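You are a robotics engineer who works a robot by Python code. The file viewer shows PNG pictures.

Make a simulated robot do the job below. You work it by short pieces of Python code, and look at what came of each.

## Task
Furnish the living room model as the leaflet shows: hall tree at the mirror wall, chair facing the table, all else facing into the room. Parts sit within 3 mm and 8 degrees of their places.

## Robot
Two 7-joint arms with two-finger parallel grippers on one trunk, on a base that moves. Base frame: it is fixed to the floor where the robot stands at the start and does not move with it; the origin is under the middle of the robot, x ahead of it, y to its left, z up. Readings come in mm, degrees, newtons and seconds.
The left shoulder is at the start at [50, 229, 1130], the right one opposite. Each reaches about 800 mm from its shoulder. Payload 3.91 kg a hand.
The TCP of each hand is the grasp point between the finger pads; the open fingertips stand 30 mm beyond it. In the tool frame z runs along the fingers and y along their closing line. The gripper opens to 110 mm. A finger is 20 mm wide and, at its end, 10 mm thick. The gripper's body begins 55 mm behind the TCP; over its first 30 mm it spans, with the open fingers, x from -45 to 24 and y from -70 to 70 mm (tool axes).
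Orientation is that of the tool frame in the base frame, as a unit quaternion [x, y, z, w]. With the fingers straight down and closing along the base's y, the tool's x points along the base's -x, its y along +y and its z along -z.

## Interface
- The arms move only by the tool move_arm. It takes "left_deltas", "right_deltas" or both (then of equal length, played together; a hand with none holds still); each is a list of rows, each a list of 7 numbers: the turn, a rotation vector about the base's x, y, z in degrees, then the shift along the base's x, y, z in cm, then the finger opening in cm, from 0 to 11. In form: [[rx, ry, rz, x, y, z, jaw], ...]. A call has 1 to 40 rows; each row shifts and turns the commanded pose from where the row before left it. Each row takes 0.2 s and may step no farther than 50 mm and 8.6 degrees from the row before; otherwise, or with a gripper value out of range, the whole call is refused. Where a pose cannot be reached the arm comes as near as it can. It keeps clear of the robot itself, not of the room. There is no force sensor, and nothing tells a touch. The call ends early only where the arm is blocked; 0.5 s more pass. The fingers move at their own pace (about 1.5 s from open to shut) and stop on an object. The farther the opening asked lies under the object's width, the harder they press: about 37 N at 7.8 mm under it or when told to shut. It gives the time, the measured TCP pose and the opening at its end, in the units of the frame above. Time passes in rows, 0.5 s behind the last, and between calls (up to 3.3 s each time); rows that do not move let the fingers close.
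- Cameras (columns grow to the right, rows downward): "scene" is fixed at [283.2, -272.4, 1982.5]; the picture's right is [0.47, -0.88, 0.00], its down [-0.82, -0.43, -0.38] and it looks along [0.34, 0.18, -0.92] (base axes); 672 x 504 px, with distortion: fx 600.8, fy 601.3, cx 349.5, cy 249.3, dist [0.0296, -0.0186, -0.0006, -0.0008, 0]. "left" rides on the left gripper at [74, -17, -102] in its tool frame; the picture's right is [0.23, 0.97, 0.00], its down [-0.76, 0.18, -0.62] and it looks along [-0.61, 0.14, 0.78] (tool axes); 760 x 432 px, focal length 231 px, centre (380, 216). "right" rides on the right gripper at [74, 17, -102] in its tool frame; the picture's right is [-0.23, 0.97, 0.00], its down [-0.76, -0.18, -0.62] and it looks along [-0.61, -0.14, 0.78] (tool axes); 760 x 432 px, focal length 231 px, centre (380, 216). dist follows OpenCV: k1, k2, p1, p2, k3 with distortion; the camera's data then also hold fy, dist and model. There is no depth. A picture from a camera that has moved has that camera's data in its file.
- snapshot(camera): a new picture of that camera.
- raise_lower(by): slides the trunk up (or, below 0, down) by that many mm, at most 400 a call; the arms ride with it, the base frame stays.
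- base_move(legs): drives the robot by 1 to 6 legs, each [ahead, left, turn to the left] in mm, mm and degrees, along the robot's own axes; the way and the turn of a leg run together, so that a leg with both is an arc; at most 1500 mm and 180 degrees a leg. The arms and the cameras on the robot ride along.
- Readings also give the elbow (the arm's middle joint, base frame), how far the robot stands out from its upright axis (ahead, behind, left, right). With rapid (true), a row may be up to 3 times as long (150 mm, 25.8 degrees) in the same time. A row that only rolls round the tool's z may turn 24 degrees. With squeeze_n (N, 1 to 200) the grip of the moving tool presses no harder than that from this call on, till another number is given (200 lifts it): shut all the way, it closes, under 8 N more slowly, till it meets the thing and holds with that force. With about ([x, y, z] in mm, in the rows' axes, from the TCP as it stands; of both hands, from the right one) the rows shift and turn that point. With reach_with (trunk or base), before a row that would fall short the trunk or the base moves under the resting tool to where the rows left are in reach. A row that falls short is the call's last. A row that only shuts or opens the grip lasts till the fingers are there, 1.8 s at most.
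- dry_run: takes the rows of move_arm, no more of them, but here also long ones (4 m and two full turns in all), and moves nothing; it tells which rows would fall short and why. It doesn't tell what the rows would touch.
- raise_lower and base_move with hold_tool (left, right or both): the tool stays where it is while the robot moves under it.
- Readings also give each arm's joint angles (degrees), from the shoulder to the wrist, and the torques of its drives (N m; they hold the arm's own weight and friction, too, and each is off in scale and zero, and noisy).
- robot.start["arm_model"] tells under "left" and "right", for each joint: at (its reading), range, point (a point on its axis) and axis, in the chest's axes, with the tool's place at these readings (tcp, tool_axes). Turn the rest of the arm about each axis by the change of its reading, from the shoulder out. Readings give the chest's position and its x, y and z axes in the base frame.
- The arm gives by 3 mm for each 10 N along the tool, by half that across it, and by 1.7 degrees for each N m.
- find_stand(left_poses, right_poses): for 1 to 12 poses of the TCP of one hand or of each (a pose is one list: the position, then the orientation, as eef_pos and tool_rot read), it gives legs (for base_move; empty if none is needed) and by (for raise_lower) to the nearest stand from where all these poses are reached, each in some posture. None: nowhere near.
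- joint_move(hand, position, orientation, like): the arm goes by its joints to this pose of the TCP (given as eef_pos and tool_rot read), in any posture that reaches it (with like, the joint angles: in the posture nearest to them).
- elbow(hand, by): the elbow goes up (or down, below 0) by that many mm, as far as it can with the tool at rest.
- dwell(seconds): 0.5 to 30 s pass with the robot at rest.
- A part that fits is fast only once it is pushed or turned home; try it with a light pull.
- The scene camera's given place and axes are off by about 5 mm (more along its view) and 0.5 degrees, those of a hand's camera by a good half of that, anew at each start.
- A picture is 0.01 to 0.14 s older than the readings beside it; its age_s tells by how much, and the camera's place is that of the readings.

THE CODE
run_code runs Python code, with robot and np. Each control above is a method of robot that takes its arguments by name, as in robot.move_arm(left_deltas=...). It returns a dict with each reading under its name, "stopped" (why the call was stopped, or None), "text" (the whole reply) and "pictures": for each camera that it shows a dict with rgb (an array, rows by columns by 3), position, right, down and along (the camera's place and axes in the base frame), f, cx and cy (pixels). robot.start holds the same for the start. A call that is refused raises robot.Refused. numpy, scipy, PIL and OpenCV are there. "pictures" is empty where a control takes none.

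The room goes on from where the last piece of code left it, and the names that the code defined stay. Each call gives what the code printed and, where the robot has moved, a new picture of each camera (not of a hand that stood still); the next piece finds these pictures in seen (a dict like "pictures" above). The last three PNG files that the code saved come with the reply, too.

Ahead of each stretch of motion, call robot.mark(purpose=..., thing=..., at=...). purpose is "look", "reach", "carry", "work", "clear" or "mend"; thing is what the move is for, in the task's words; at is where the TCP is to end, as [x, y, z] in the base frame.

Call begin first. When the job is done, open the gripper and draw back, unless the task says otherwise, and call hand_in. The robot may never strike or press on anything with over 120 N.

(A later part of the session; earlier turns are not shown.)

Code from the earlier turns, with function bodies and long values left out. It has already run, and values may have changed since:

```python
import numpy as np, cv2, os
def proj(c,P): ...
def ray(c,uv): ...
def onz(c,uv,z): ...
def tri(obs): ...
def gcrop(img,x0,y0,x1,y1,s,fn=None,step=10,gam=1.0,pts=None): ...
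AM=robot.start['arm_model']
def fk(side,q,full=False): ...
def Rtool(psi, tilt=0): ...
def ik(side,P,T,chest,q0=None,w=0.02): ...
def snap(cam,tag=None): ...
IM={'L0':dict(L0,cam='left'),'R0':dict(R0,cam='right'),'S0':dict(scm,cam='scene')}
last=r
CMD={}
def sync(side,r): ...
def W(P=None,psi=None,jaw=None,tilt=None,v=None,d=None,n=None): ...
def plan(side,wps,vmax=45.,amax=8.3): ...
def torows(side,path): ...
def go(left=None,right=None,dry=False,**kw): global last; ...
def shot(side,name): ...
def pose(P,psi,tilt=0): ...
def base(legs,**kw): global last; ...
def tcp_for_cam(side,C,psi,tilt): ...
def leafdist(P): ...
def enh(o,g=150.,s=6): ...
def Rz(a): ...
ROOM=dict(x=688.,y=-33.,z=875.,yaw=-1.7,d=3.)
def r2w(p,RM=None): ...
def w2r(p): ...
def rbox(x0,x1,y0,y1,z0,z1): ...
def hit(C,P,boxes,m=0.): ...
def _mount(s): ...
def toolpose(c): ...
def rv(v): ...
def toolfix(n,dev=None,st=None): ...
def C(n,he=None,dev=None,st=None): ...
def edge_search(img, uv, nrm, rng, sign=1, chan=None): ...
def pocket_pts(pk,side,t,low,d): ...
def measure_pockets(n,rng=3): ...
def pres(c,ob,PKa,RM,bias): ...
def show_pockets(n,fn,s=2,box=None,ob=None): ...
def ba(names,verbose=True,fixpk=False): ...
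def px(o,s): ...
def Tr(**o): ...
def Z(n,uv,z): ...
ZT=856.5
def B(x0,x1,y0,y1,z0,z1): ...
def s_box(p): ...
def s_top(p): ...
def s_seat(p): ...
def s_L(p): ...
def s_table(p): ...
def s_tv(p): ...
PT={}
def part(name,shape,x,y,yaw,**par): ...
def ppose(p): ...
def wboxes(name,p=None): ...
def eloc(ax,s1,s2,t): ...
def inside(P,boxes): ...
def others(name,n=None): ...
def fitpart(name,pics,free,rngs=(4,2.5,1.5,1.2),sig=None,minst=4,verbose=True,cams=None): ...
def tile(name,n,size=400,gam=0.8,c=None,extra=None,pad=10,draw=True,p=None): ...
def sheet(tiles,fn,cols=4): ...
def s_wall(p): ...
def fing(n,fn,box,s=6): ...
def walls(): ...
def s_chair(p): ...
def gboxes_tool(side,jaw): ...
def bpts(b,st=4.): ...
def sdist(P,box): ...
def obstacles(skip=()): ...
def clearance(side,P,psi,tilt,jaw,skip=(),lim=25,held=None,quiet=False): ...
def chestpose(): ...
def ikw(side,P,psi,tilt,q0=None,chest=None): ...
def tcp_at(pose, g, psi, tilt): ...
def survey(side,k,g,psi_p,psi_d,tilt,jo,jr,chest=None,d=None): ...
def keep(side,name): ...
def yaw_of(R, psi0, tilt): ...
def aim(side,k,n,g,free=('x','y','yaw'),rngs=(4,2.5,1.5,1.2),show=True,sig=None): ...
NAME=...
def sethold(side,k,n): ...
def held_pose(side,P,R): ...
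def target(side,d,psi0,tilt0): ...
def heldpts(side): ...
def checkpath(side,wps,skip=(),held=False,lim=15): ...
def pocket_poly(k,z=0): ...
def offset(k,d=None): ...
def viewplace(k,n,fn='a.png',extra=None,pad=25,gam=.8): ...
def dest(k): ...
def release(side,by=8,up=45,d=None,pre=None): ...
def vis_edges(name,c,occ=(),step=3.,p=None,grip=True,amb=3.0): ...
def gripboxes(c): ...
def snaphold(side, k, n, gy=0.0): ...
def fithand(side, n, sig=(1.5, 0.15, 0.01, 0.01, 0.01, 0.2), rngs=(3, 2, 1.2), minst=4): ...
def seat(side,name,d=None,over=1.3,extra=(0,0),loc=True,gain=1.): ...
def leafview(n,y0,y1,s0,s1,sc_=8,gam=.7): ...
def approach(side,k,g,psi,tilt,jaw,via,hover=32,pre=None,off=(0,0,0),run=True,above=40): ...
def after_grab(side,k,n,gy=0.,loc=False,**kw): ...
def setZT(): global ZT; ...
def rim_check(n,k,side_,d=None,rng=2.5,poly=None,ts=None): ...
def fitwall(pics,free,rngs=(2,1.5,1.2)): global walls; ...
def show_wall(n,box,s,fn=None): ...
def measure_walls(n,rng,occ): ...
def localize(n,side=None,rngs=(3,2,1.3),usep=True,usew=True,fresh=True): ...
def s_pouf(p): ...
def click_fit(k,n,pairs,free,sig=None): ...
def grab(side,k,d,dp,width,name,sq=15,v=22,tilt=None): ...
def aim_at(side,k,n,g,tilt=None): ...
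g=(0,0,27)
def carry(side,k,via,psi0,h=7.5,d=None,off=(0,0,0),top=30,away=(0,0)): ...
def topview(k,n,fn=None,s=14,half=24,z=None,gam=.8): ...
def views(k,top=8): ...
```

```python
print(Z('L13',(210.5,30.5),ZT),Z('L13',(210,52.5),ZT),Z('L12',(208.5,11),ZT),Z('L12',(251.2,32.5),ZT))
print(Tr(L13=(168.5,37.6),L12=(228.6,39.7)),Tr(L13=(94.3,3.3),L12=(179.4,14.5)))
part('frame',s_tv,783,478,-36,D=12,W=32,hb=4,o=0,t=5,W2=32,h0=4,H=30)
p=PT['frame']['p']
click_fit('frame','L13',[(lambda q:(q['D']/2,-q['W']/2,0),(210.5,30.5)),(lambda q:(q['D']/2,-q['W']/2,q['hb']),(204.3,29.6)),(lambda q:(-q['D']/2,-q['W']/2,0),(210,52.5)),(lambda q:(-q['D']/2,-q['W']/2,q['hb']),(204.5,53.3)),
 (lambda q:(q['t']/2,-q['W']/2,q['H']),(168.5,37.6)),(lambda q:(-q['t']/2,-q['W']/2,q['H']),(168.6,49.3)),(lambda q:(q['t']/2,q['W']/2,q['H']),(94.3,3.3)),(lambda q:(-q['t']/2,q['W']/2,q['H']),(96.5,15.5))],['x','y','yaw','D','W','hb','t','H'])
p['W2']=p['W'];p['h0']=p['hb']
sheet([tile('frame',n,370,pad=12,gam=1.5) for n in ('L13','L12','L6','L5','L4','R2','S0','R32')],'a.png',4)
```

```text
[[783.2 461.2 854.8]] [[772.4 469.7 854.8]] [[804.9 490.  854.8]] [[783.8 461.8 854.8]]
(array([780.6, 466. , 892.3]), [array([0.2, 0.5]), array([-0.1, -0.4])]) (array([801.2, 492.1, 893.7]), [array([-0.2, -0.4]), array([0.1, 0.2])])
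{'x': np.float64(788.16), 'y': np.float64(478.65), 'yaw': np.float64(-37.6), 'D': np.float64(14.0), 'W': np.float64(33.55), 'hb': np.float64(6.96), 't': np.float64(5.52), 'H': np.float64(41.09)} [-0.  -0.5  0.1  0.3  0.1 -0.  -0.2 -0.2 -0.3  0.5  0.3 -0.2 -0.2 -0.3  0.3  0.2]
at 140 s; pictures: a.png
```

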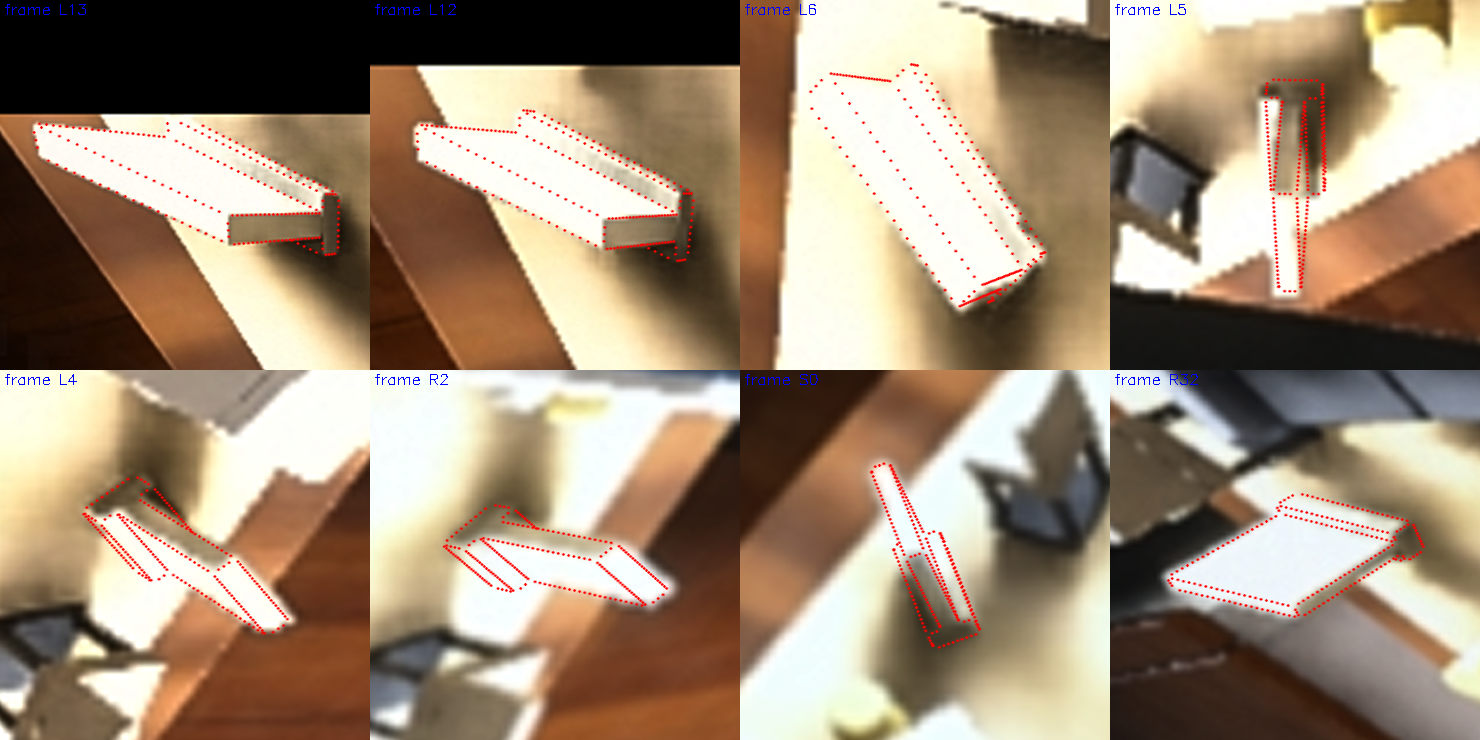

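```python
PT['lampY']['p'].update(x=733,y=448,D=19,W=19,H=33)
PT['chair']['p'].update(hs=30.)
for tl in (0,8,14):
    survey('left','chair',(-4+0.3*tl,0,22),93.4,88.1,tl,39,37)
print()
for ps,pd in ((181.6,-1.9),(1.6,-181.9),(91.6,-91.9),(271.6,88.1)):
    survey('left','bench',(0,0,10),ps,pd,5,(57.6 if ps%180<45 else 25.1)+12,(57.6 if ps%180<45 else 25.1)+8)
print()
for ps,pd in ((122.9,-1.9),(212.9,88.1),(302.9,178.1)):
    survey('left','spkS',(0,0,30),ps,pd,5,38,33)
print()
for ps,pd in ((174.5,88.1),(84.5,-1.9),(264.5,178.1),(-5.5,-91.9)):
    survey('left','spkB',(0,0,32),ps,pd,5,(35.2 if abs(ps%180-174)<45 else 24)+12,(35.2 if abs(ps%180-174)<45 else 24)+8)
print(AM['left']['range'])
```

```text
chair pick [831. 463. 907.] 93.4 (array([ 71,  62, -81,  40, -90,  78, -95]), 0.0)
   clear [('frame', (11.8, 'tip+')), ('mat', (22.0, 'tip+'))]
chair dest [598.  14. 921.] 88.1 (array([  80,   42,  -99,  120, -104,   81,    4]), 0.0)
   clear [('floor', (18.0, 'tip+'))]
chair pick [831. 462. 907.] 93.4 (array([ 70,  63, -80,  46, -99,  78, -87]), 0.0)
   clear [('frame', (10.3, 'tip+')), ('mat', (20.6, 'tip+'))]
chair dest [597.  12. 920.] 88.1 (array([  81,   36,  -99,  117, -103,   88,    6]), 0.0)
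   clear [('floor', (16.6, 'tip+'))]
chair pick [831. 460. 906.] 93.4 (array([  69,   63,  -80,   50, -106,   79,  -82]), 0.0)
   clear [('frame', (9.2, 'tip+')), ('mat', (19.6, 'tip-'))]
chair dest [597.  11. 920.] 88.1 (array([  81,   32, -100,  114, -102,   94,    7]), 0.0)
   clear [('floor', (15.6, 'tip-'))]

bench pick [688. 427. 895.] 181.6 (array([-10,  80,  -2,  88, -98,  82,  15]), 0.0)
   clear [('mat', (9.1, 'tip+'))]
bench dest [563. -53. 909.] -1.9 (array([  81,   27, -103,  119, -110,   81,  -71]), 0.0)
   clear [('floor', (5.1, 'tip+')), ('mat', (23.0, 'tip+'))]
bench pick [683. 427. 895.] 1.6 (array([ 131,  101, -147,   97, -101,   70, -161]), 0.0)
   clear [('mat', (9.1, 'tip+'))]
bench dest [568. -53. 909.] -181.9 (array([  81,   28, -101,  113,  -99,   78, -261]), 0.0)
   clear [('floor', (5.1, 'tip+')), ('mat', (23.0, 'tip+'))]
bench pick [685. 424. 895.] 91.6 (array([ 125,   92, -147,   95,  -98,   70,  -67]), 0.0)
   clear [('lampY', (8.5, 'fin-')), ('mat', (9.1, 'tip+'))]
bench dest [566. -50. 909.] -91.9 (array([  80,   31, -102,  119, -107,   74, -167]), 0.0)
   clear [('floor', (5.1, 'tip+')), ('mat', (23.0, 'tip+'))]
bench pick [685. 429. 895.] 271.6 (array([ 128,   95, -147,   90,  -88,   69,  102]), 0.0)
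   clear [('lampY', (6.6, 'fin+')), ('mat', (9.1, 'tip+'))]
bench dest [565. -56. 909.] 88.1 (array([  81,   24, -102,  113, -103,   84,   14]), 0.0)
   clear [('floor', (5.1, 'tip+')), ('mat', (23.0, 'tip+'))]

spkS pick [777. 240. 915.] 122.9 (array([ 73,  62, -85,  85, -99,  84, -17]), 0.0)
   clear [('bookL', (9.4, 'cam')), ('wall3', (17.6, 'upper'))]
spkS dest [ 559. -127.  929.] -1.9 (array([  83,   13, -100,  107, -105,   83,  -70]), 0.0)
   clear []
spkS pick [778. 243. 915.] 212.9 (array([ 72,  63, -83,  83, -92,  81,  67]), 0.0)
   clear [('wall3', (15.2, 'body'))]
spkS dest [ 562. -129.  929.] 88.1 (array([ 83,  11, -99, 101, -98,  86,  15]), 0.0)
   clear []
spkS pick [775. 244. 915.] 302.9 (array([ 68,  68, -80,  90, -97,  75, 160]), 0.0)
   clear [('wall3', (23.0, 'body'))]
spkS dest [ 565. -127.  929.] 178.1 (array([ 83,  15, -99, 102, -94,  80, 101]), 0.0)
   clear []

spkB pick [592. 408. 917.] 174.5 (array([ 113,  110, -126,  112, -101,   85,   16]), 0.0)
   clear []
spkB dest [ 579. -198.  931.] 88.1 (array([ 83,  -1, -98,  83, -95,  86,   9]), 0.0)
   clear [('wall1', (8.5, 'tip-'))]
spkB pick [589. 405. 917.] 84.5 (array([ 110,  113, -124,  118, -109,   82,  -70]), 0.0)
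   clear []
spkB dest [ 576. -195.  931.] -1.9 (array([  83,    2,  -99,   91, -102,   82,  -76]), 0.0)
   clear [('wall1', (6.1, 'tip-'))]
spkB pick [590. 411. 917.] 264.5 (array([ 109,  114, -121,  112,  -98,   79,  101]), 0.0)
   clear []
spkB dest [ 582. -195.  931.] 178.1 (array([ 83,   3, -98,  84, -91,  81,  95]), 0.0)
   clear [('wall1', (6.1, 'tip+'))]
spkB pick [587. 408. 917.] -5.5 (array([ 107,  117, -121,  118, -106,   75, -165]), 0.0)
   clear []
spkB dest [ 579. -193.  931.] -91.9 (array([  83,    6,  -98,   92,  -98,   76, -169]), 0.0)
   clear [('wall1', (9.8, 'tip+'))]
[[-66.0, 170.0], [-23.0, 147.0], [-147.0, 147.0], [2.0, 144.0], [-164.0, 164.0], [-115.0, 115.0], [-172.0, 172.0]]
at 140 s; pictures: none, as the robot has not moved
```

```python
wr=release('left',by=6,up=45)
wr[-1]=W(d=(0,-4,42),v=25)
PT['night']['p'].update(dest('night'))
w=checkpath('left',wr)
assert all(v[0]>1.0 for k,v in w.items() if k!='night'),w
go(left=wr)
g=(-3,0,22)
wp,T=approach('left','chair',g,93.4,6,41,[W((680,125,1020),tilt=12),W((715,200,1050),tilt=10)],hover=40,off=(-0.8,-2.,0.5),above=35)
```

```text
path 4 rows [('night', (-2.6, 'tip+', 1)), ('arm', (-0.1, 'fin-', 1)), ('wall3', (5.7, 'body', 1)), ('wall0', (7.2, 'tip-', 1))]
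Traceback (most recent call last):
  File "code89", line 5, in <module>
    assert all(v[0]>1.0 for k,v in w.items() if k!='night'),w
           ~~~^^^^^^^^^^^^^^^^^^^^^^^^^^^^^^^^^^^^^^^^^^^^^
AssertionError: {'arm': (-0.1, 'fin-', 1), 'night': (-2.6, 'tip+', 1), 'wall0': (7.2, 'tip-', 1), 'wall3': (5.7, 'body', 1)}
at 140 s; pictures: none, as the robot has not moved
```

```python
wr[0]=W(jaw=last['left_opening']+4.5)
c=C('L26')
print(clearance('left',c['P'],CMD['left']['psi'],CMD['left']['tilt'],40.2))
wr[1]=W(d=(0,-1,9))
go(left=wr)
g=(-3,0,22)
wp,T=approach('left','chair',g,93.4,6,41,[W((680,125,1020),tilt=12),W((715,200,1050),tilt=10)],hover=40,off=(-0.8,-2.,0.5),above=35)
```

```text
clear [('night', (2.2, 'tip-')), ('arm', (3.4, 'fin-')), ('wall3', (8.4, 'tip-')), ('wall0', (9.5, 'tip+')), ('floor', (20.8, 'tip-'))]
{'arm': (3.4, 'fin-'), 'night': (2.2, 'tip-'), 'wall0': (9.5, 'tip+'), 'wall3': (8.4, 'tip-'), 'floor': (20.8, 'tip-')}
left cmd [668.4 116.5 973.1] psi 88.1 err [-1.5 -3.6  0.4] [ 0.08 -0.2   0.19] open 40.5 q [  78   52  -85  114 -102  102  -14] chest z 1208.3
  > left joints allow a turn about the tool's z of: [160.0, -190.0]
grasp at [832.1 463.3 906.2]
   clear [('frame', (10.4, 'tip+')), ('mat', (21.0, 'tip-'))]
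path 13 rows [('wall3', (6.5, 'tip-', 2)), ('chair', (7.2, 'tip+', 13))]
13 rows every row is in reach
at 142 s; pictures: scene, left
```

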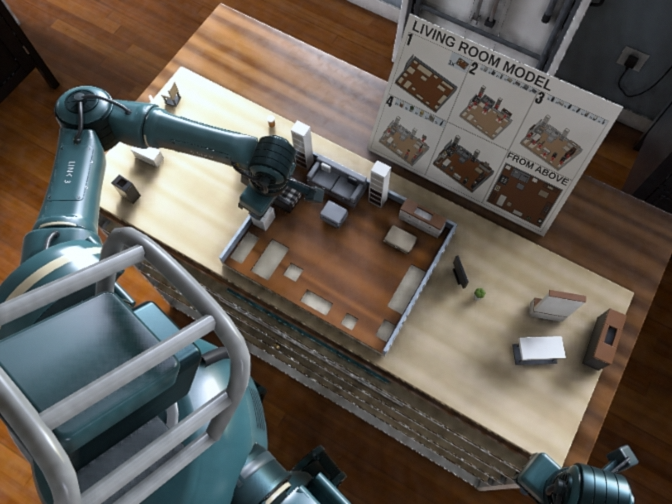

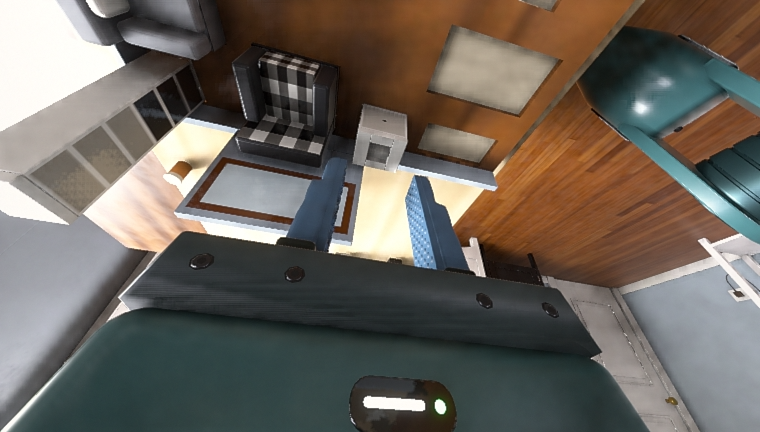

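```python
wp,T=approach('left','chair',g,93.4,6,41,[W((672,112,1012),tilt=13),W((684,135,1042),tilt=12),W((715,215,1052),tilt=10)],hover=42,off=(-0.8,-2.,0.5),above=35)
robot.mark(purpose='reach',thing='chair',at=[float(x) for x in T]);go(left=wp);keep('left','L27')
d,dp=aim('left','chair','L27',g,free=('x','y','yaw','H','hs','tb','tt','hb'),sig=dict(x=2,y=2,yaw=3,H=1.5,hs=1.5,tb=1,tt=1,hb=1))
```

```text
grasp at [832.1 463.3 906.2]
   clear [('frame', (10.4, 'tip+')), ('mat', (21.0, 'tip-'))]
path 13 rows [('chair', (8.4, 'tip+', 13)), ('wall3', (14.4, 'tip-', 1))]
13 rows every row is in reach
left cmd [832.1 463.3 948.2] psi 93.4 err [-2.1 -3.7  1.1] [-0.08 -0.09 -0.16] open 40.5 q [ 79  66 -87  50 -95  82 -87] chest z 1208.0
  > left joints allow a turn about the tool's z of: [80.0, -260.0]
chair x=830.8(0.20) y=466.0(0.59) yaw=98.9(0.67) H=57.3(1.06) hs=32.0(1.62) tb=4.6(0.26) tt=6.3(1.59) hb=2.2(1.15) n 78 med 0.18
tool [830.5 459.4 950. ] 93.18 -> shift [  1.2   0.5 -43.4] dpsi 5.71  tool-cmd [-1.6 -3.9  1.9]
at 145 s; pictures: scene, left, a.png
```

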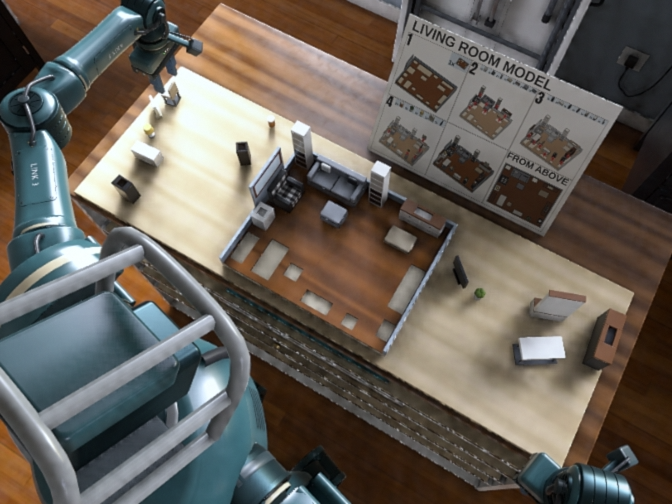

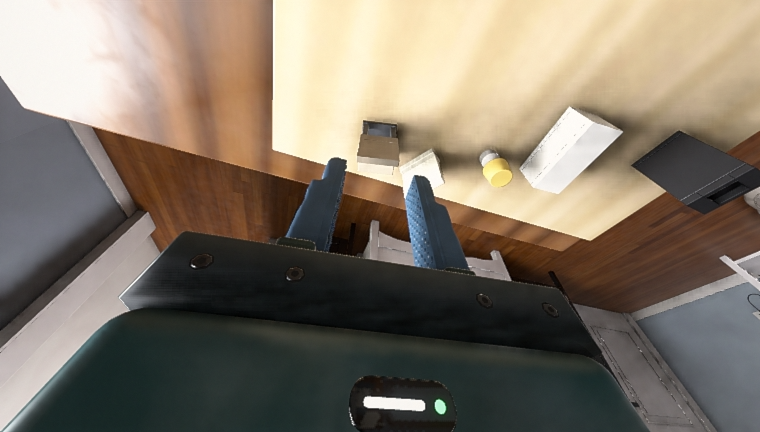

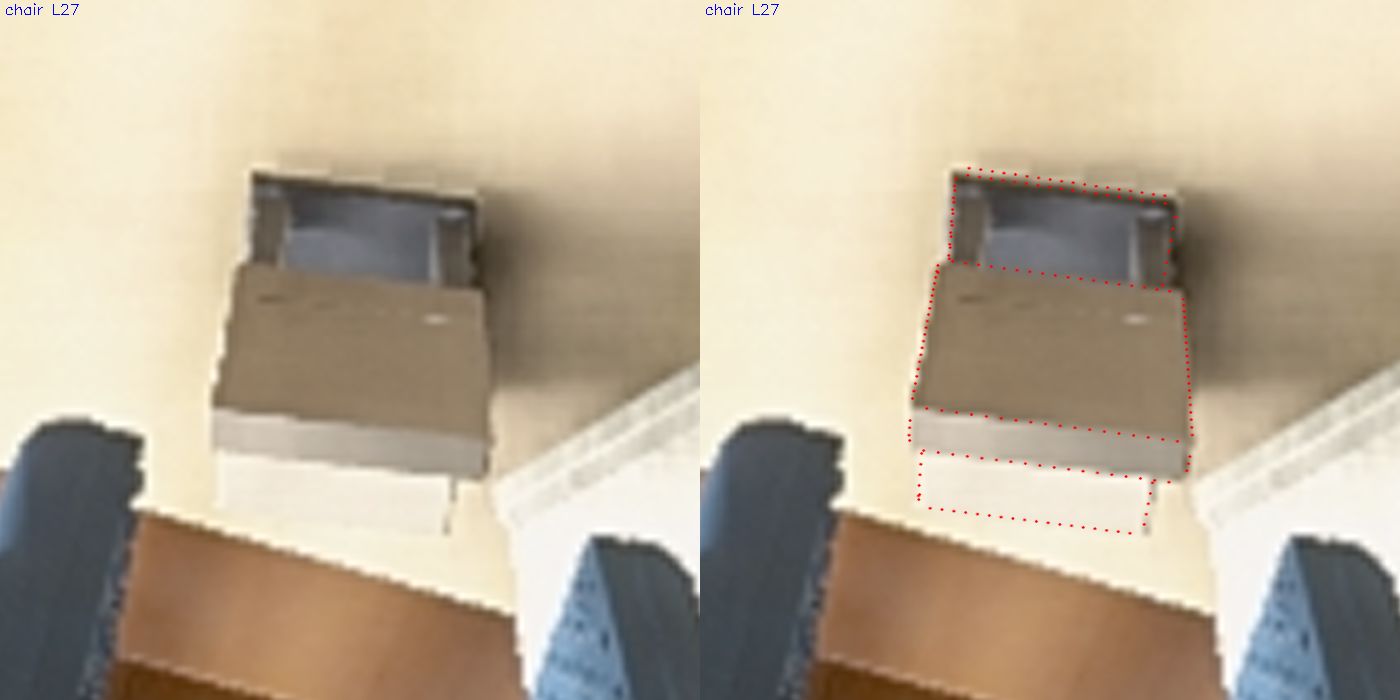

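```python
print(clearance('left',C('L27')['P']+d,CMD['left']['psi']+dp,6,41,skip=['chair']))
grab('left','chair',d,dp,27.1,'L28',sq=15)
after_grab('left','chair','L28')
```

```text
clear [('frame', (12.8, 'tip+')), ('mat', (21.0, 'tip-'))]
{'frame': (12.8, 'tip+'), 'mat': (21.0, 'tip-')}
left cmd [833.4 463.8 904.8] psi 99.1 err [-1.2 -2.8  0.8] [ 0.02  0.01 -0.01] open 27.6 q [ 73  63 -87  44 -93  77 -83] chest z 1208.0
  > left joints allow a turn about the tool's z of: [90.0, -250.0]
in hand [-0.25  0.   51.91] part axes in tool [   0. -174.    0.]
hand fit [ 0.01  0.06  0.    0.    0.   -0.02] n 66 med 0.20
in hand [-0.24  0.05 51.91] part axes in tool [   0. -174.    0.]
at 147 s; pictures: scene, left, a.png
```

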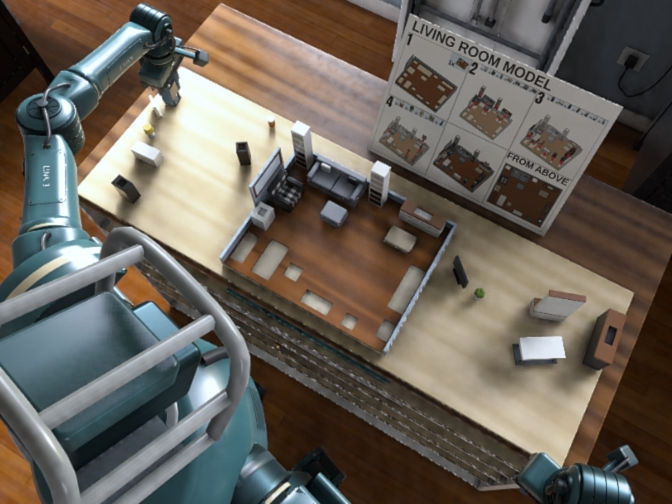

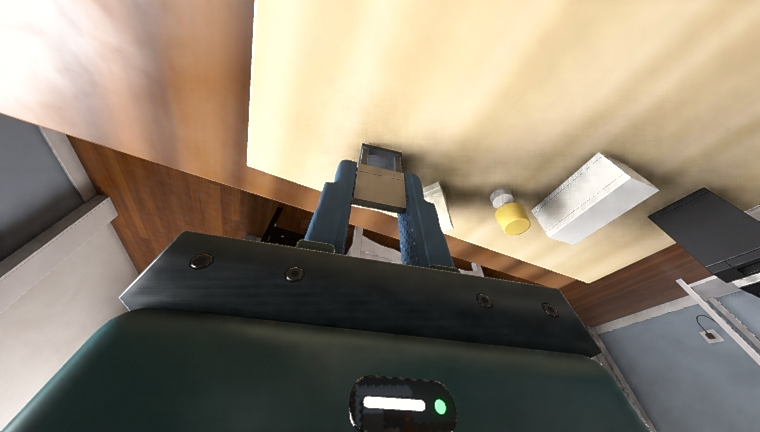

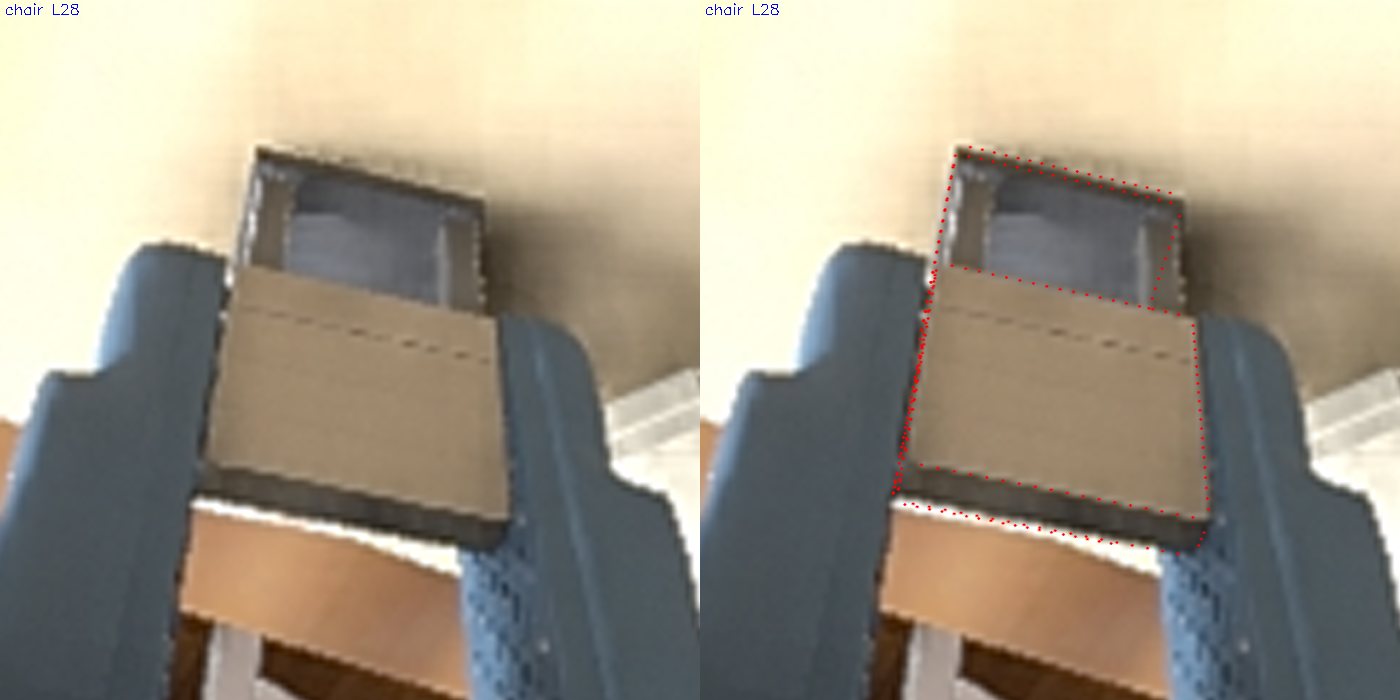

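```python
wp,T=carry('left','chair',[W(d=(0,0,12),v=12),W((828,456,962),v=35),W((790,410,985),psi=97),W((640,220,985),psi=91),W((603,110,975),psi='end')],88.1,off=(-0.8,-1.5,0.5),top=26)
robot.mark(purpose='carry',thing='chair',at=[float(x) for x in T]); go(left=wp); keep('left','L29'); localize('L29','left'); offset('chair'); viewplace('chair','L29')
```

```text
target [598.3  13.8 919.8] 88.1 5.97
path 22 rows [('floor', (3.0, 'held', 22)), ('mat', (4.4, 'held', 1)), ('frame', (14.5, 'held', 1))]
22 rows every row is in reach
left cmd [598.3  13.8 927.3] psi 88.1 err [-0.7 -1.3  0.6] [-0.05  0.02 -0.07] open 27.6 q [  76   38  -92  119 -104   92    5] chest z 1207.8
  > left joints allow a turn about the tool's z of: [180.0, -170.0]
loc L29 35 0 dev [0.15 0.16 1.07 0.02 0.   0.01] med 0.11 tool-cmd [-0.39 -1.73  2.74]
chair off [ 0.44 -0.31  9.73] yaw -0.13 tilt 0.00 0.08
at 152 s; pictures: scene, left, a.png
```

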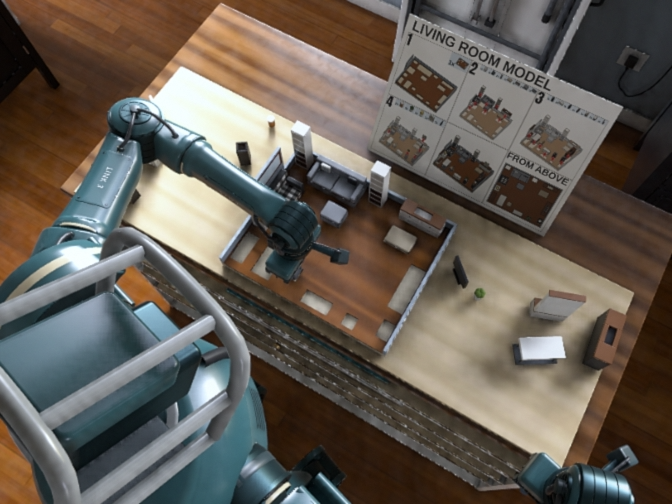

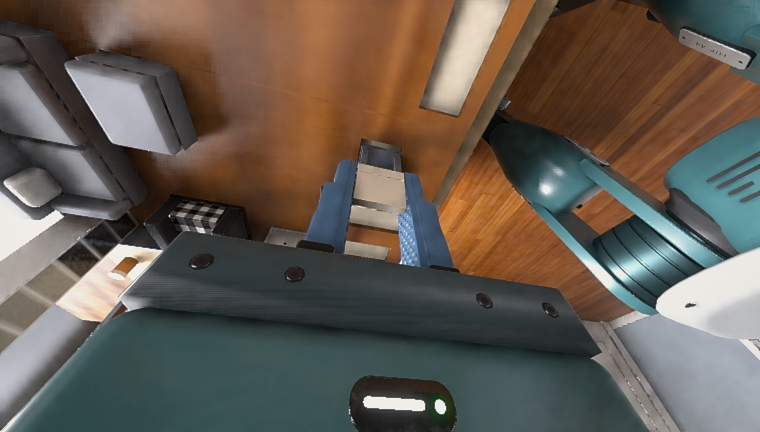

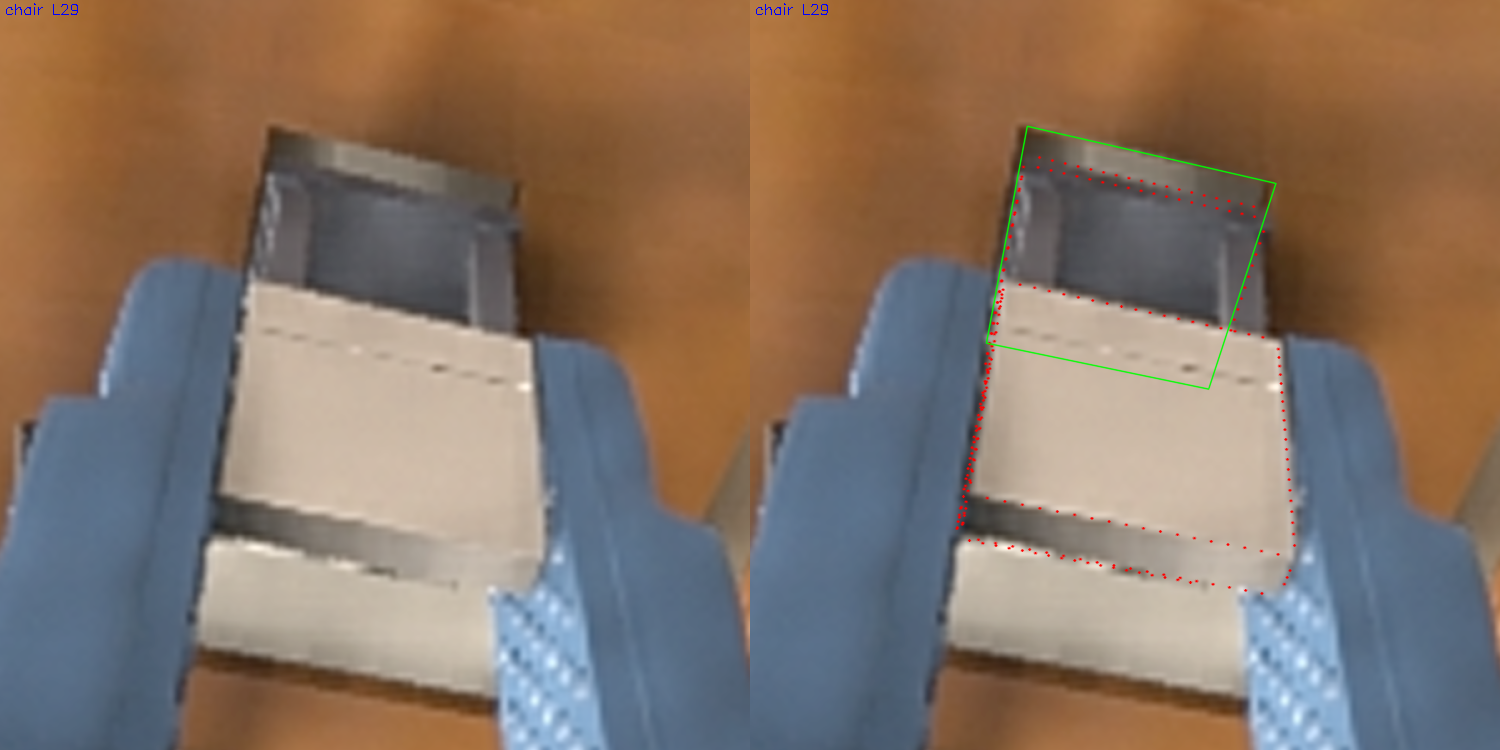

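```python
def tile_uv(name,n,px,size=750,pad=25):
    c=C(n);bx=wboxes(name)
    P=np.array([ce+(np.array([a,b,d])*hf)@R.T for ce,R,hf in bx for a in(-1,1) for b in(-1,1) for d in(-1,1)])
    uv=proj(c,P);m=(uv.min(0)+uv.max(0))/2;h=(uv.max(0)-uv.min(0)).max()/2+pad;s=size/(2*h)
    return (np.array(px,float)-size/2)/s+m
print(pocket_poly('chair').round(1))
for px in [(269,125),(521,183)]: print(onz(C('L29'),tile_uv('chair','L29',px),ROOM['z']).round(1))
gcrop(C('L29')['rgb'],340,120,420,180,14,'a.png',10,0.6)
```

```text
[[612.5  32.1 872.7]
 [611.5   2.8 872.7]
 [582.8   3.8 872.7]
 [583.8  33.  872.7]]
[[612.4   2.9 872.7]]
[[583.3   3.9 872.7]]
at 152 s; pictures: a.png
```

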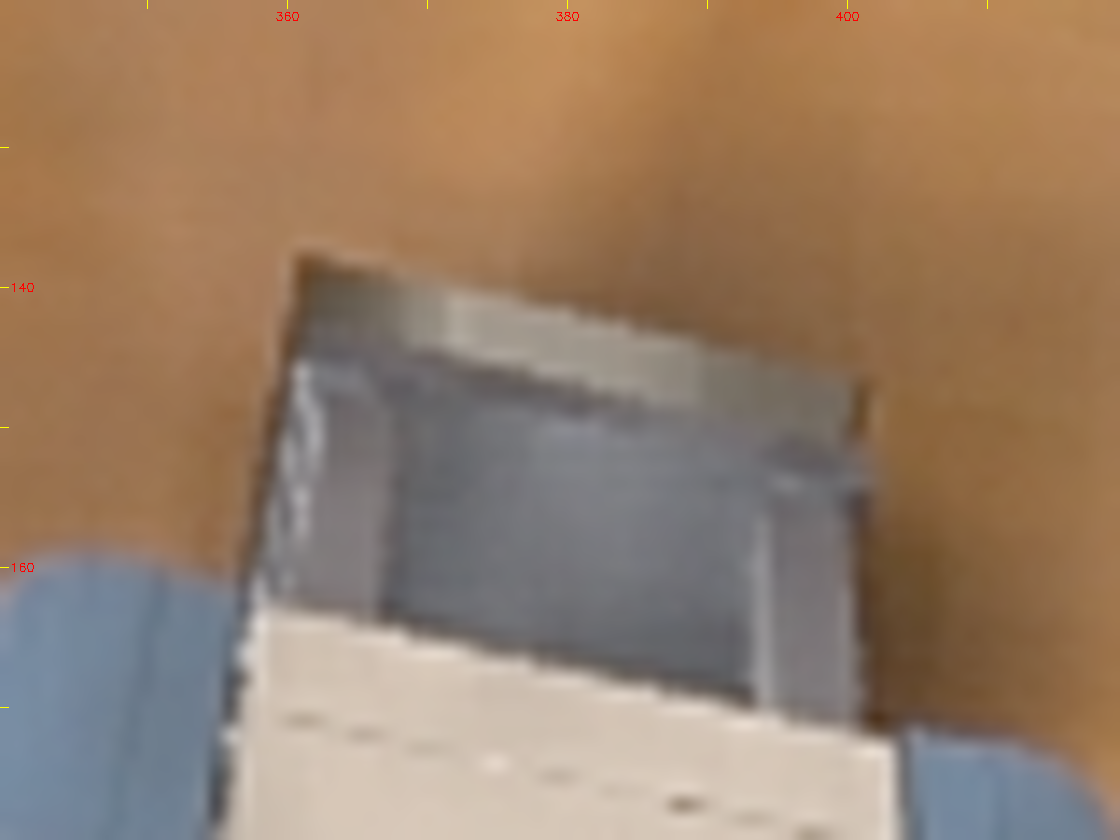

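```python
seat('left','L30',over=0.3,extra=(0.6,-0.3)); viewplace('chair','L30')
```

```text
left cmd [598.5  13.8 917.3] psi 88.1 err [-0.6 -2.9  3.6] [ 0.03 -0.06 -0.07] open 27.6 q [  75   38  -93  118 -106   91    4] chest z 1207.9
  > left joints allow a turn about the tool's z of: [180.0, -180.0]
loc L30 37 0 dev [0.17 0.6  0.82 0.03 0.   0.01] med 0.15 tool-cmd [-0.37 -2.43  3.77]
chair off [ 0.66 -0.87  0.75] yaw -0.12 tilt -0.02 -0.06
at 153 s; pictures: scene, left, a.png
```

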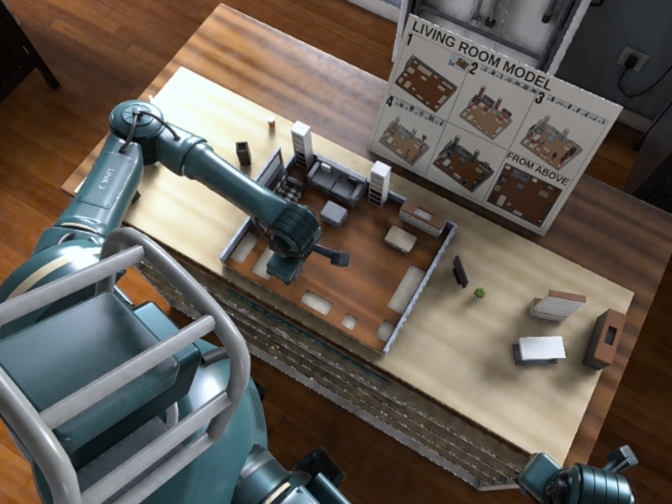

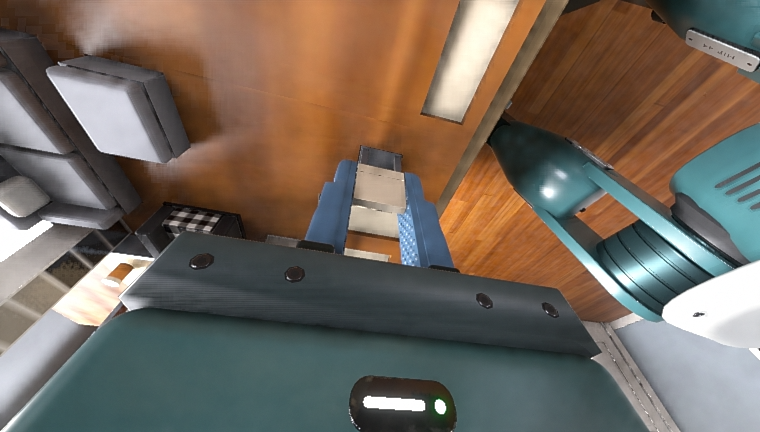

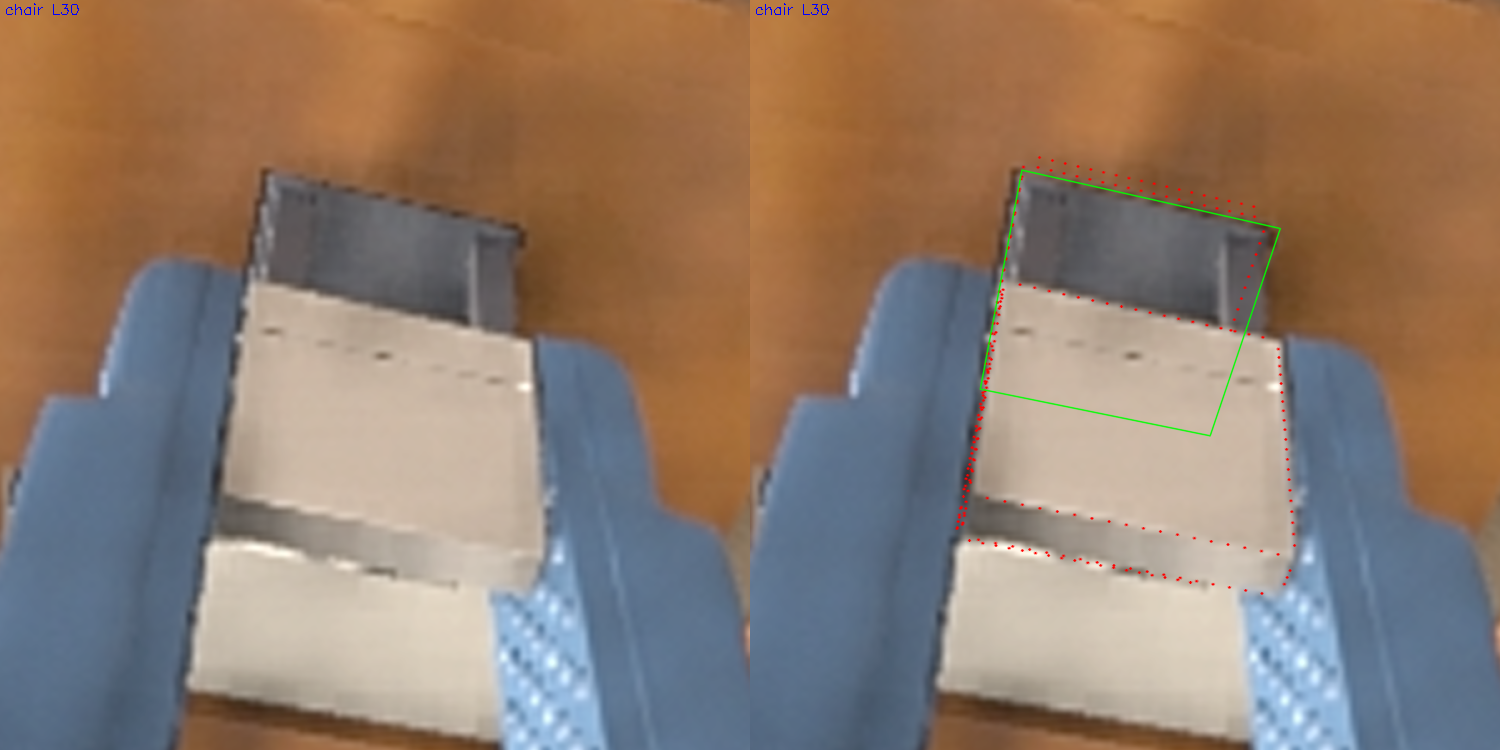

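```python
wr=release('left',by=9,up=48);PT['chair']['p'].update(dest('chair'));go(left=wr)
g=(0,0,32)
wp,T=approach('left','spkB',g,84.5,5,38,[W((597,60,990))],hover=32,off=(-0.8,-2.,0.5),above=35)
robot.mark(purpose='reach',thing=NAME['spkB'],at=[float(x) for x in T]);go(left=wp);keep('left','L31')
d,dp=aim('left','spkB','L31',g,free=('x','y','yaw','H'),sig=dict(x=2,y=2,yaw=2,H=.7))
```

```text
left cmd [598.5  13.8 965.3] psi 88.1 err [-0.2 -2.5  1.8] [-0.13 -0.06 -0.07] open 36.6 q [ 80  39 -89 120 -99  95   5] chest z 1207.8
  > left joints allow a turn about the tool's z of: [170.0, -170.0]
grasp at [590.  407.4 916.2]
   clear []
path 12 rows [('spkB', (10.2, 'tip+', 12))]
12 rows every row is in reach
left cmd [590.  407.4 948.2] psi 84.5 err [-2.3 -2.3  1.6] [ 0.02 -0.25  0.05] open 37.7 q [  76  111  -95  121 -100   74  -68] chest z 1209.2
  > left joints allow a turn about the tool's z of: [100.0, -240.0]
spkB x=590.2(0.08) y=407.2(0.16) yaw=174.2(0.30) H=55.0(0.32) n 81 med 0.14
tool [587.8 404.3 949.5] 84.5 -> shift [  2.2   0.4 -32.8] dpsi -0.28  tool-cmd [-2.2 -3.1  1.3]
at 157 s; pictures: scene, left, a.png
```

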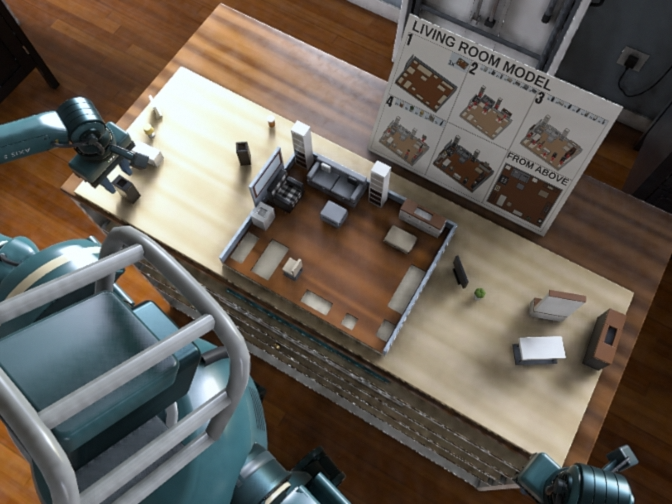

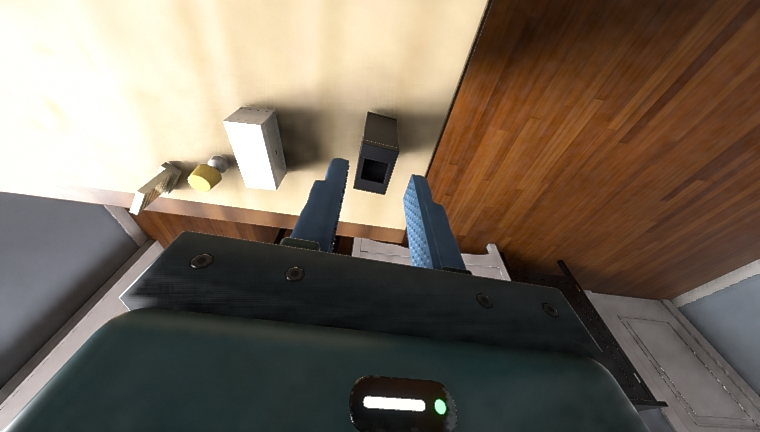

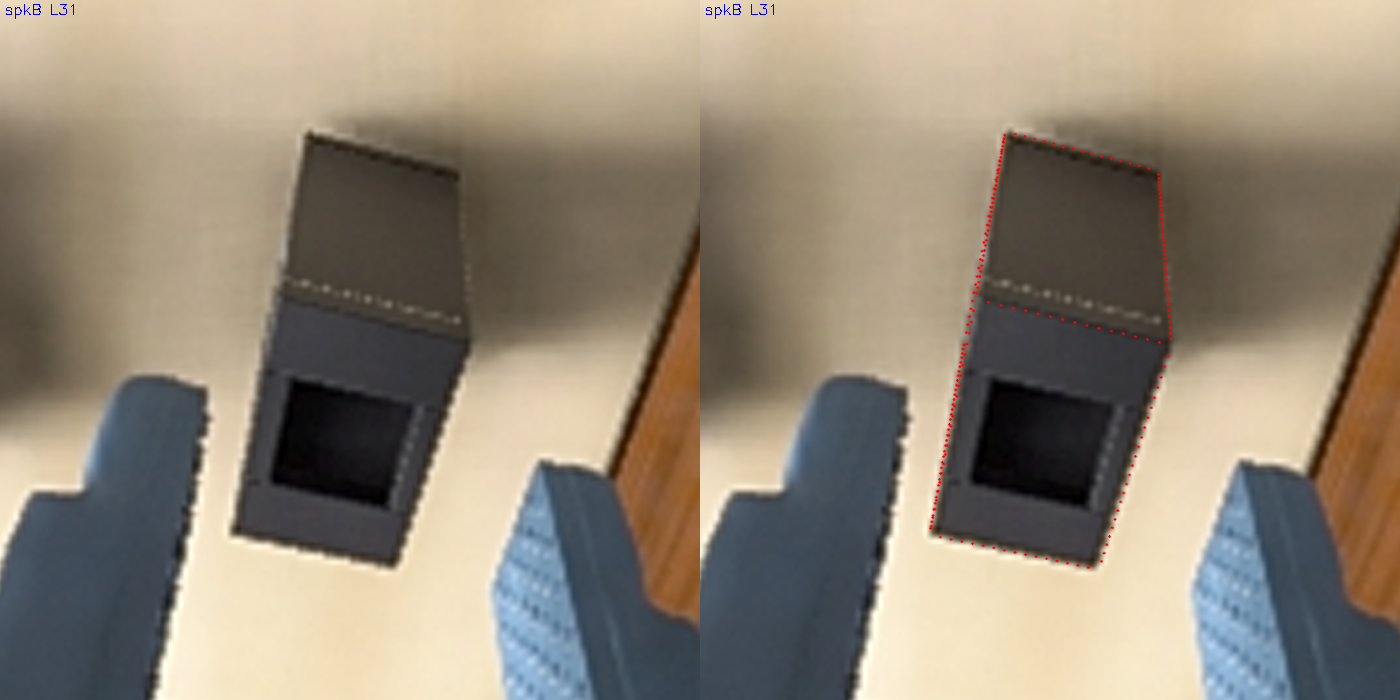

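```python
grab('left','spkB',d,dp,23.8,'L32',sq=15)
after_grab('left','spkB','L32')
sheet([tile(k,n,480,pad=10,draw=False,gam=gm) for n in ('L31','L32') for k,gm in (('bench',.7),('frame',1.0),('lampY',1.0))],'b.png',3)
sheet([topview('spkB','L31',gam=.5),topview('spkB','L32',gam=.5)],'c.png',2)
```

```text
left cmd [592.2 407.8 915.4] psi 84.2 err [-0.3 -3.4  0.8] [ 0.11 -0.15 -0.14] open 23.7 q [  74  108  -98  118 -102   68  -66] chest z 1209.1
  > left joints allow a turn about the tool's z of: [100.0, -240.0]
in hand [ 2.44  0.   62.29] part axes in tool [-124.7 -124.7    5.6]
hand fit [-0.11  0.01  0.    0.   -0.    0.04] n 80 med 0.23
in hand [ 2.33  0.01 62.3 ] part axes in tool [-124.8 -124.7    5.6]
at 159 s; pictures: scene, left, a.png, b.png, c.png
```

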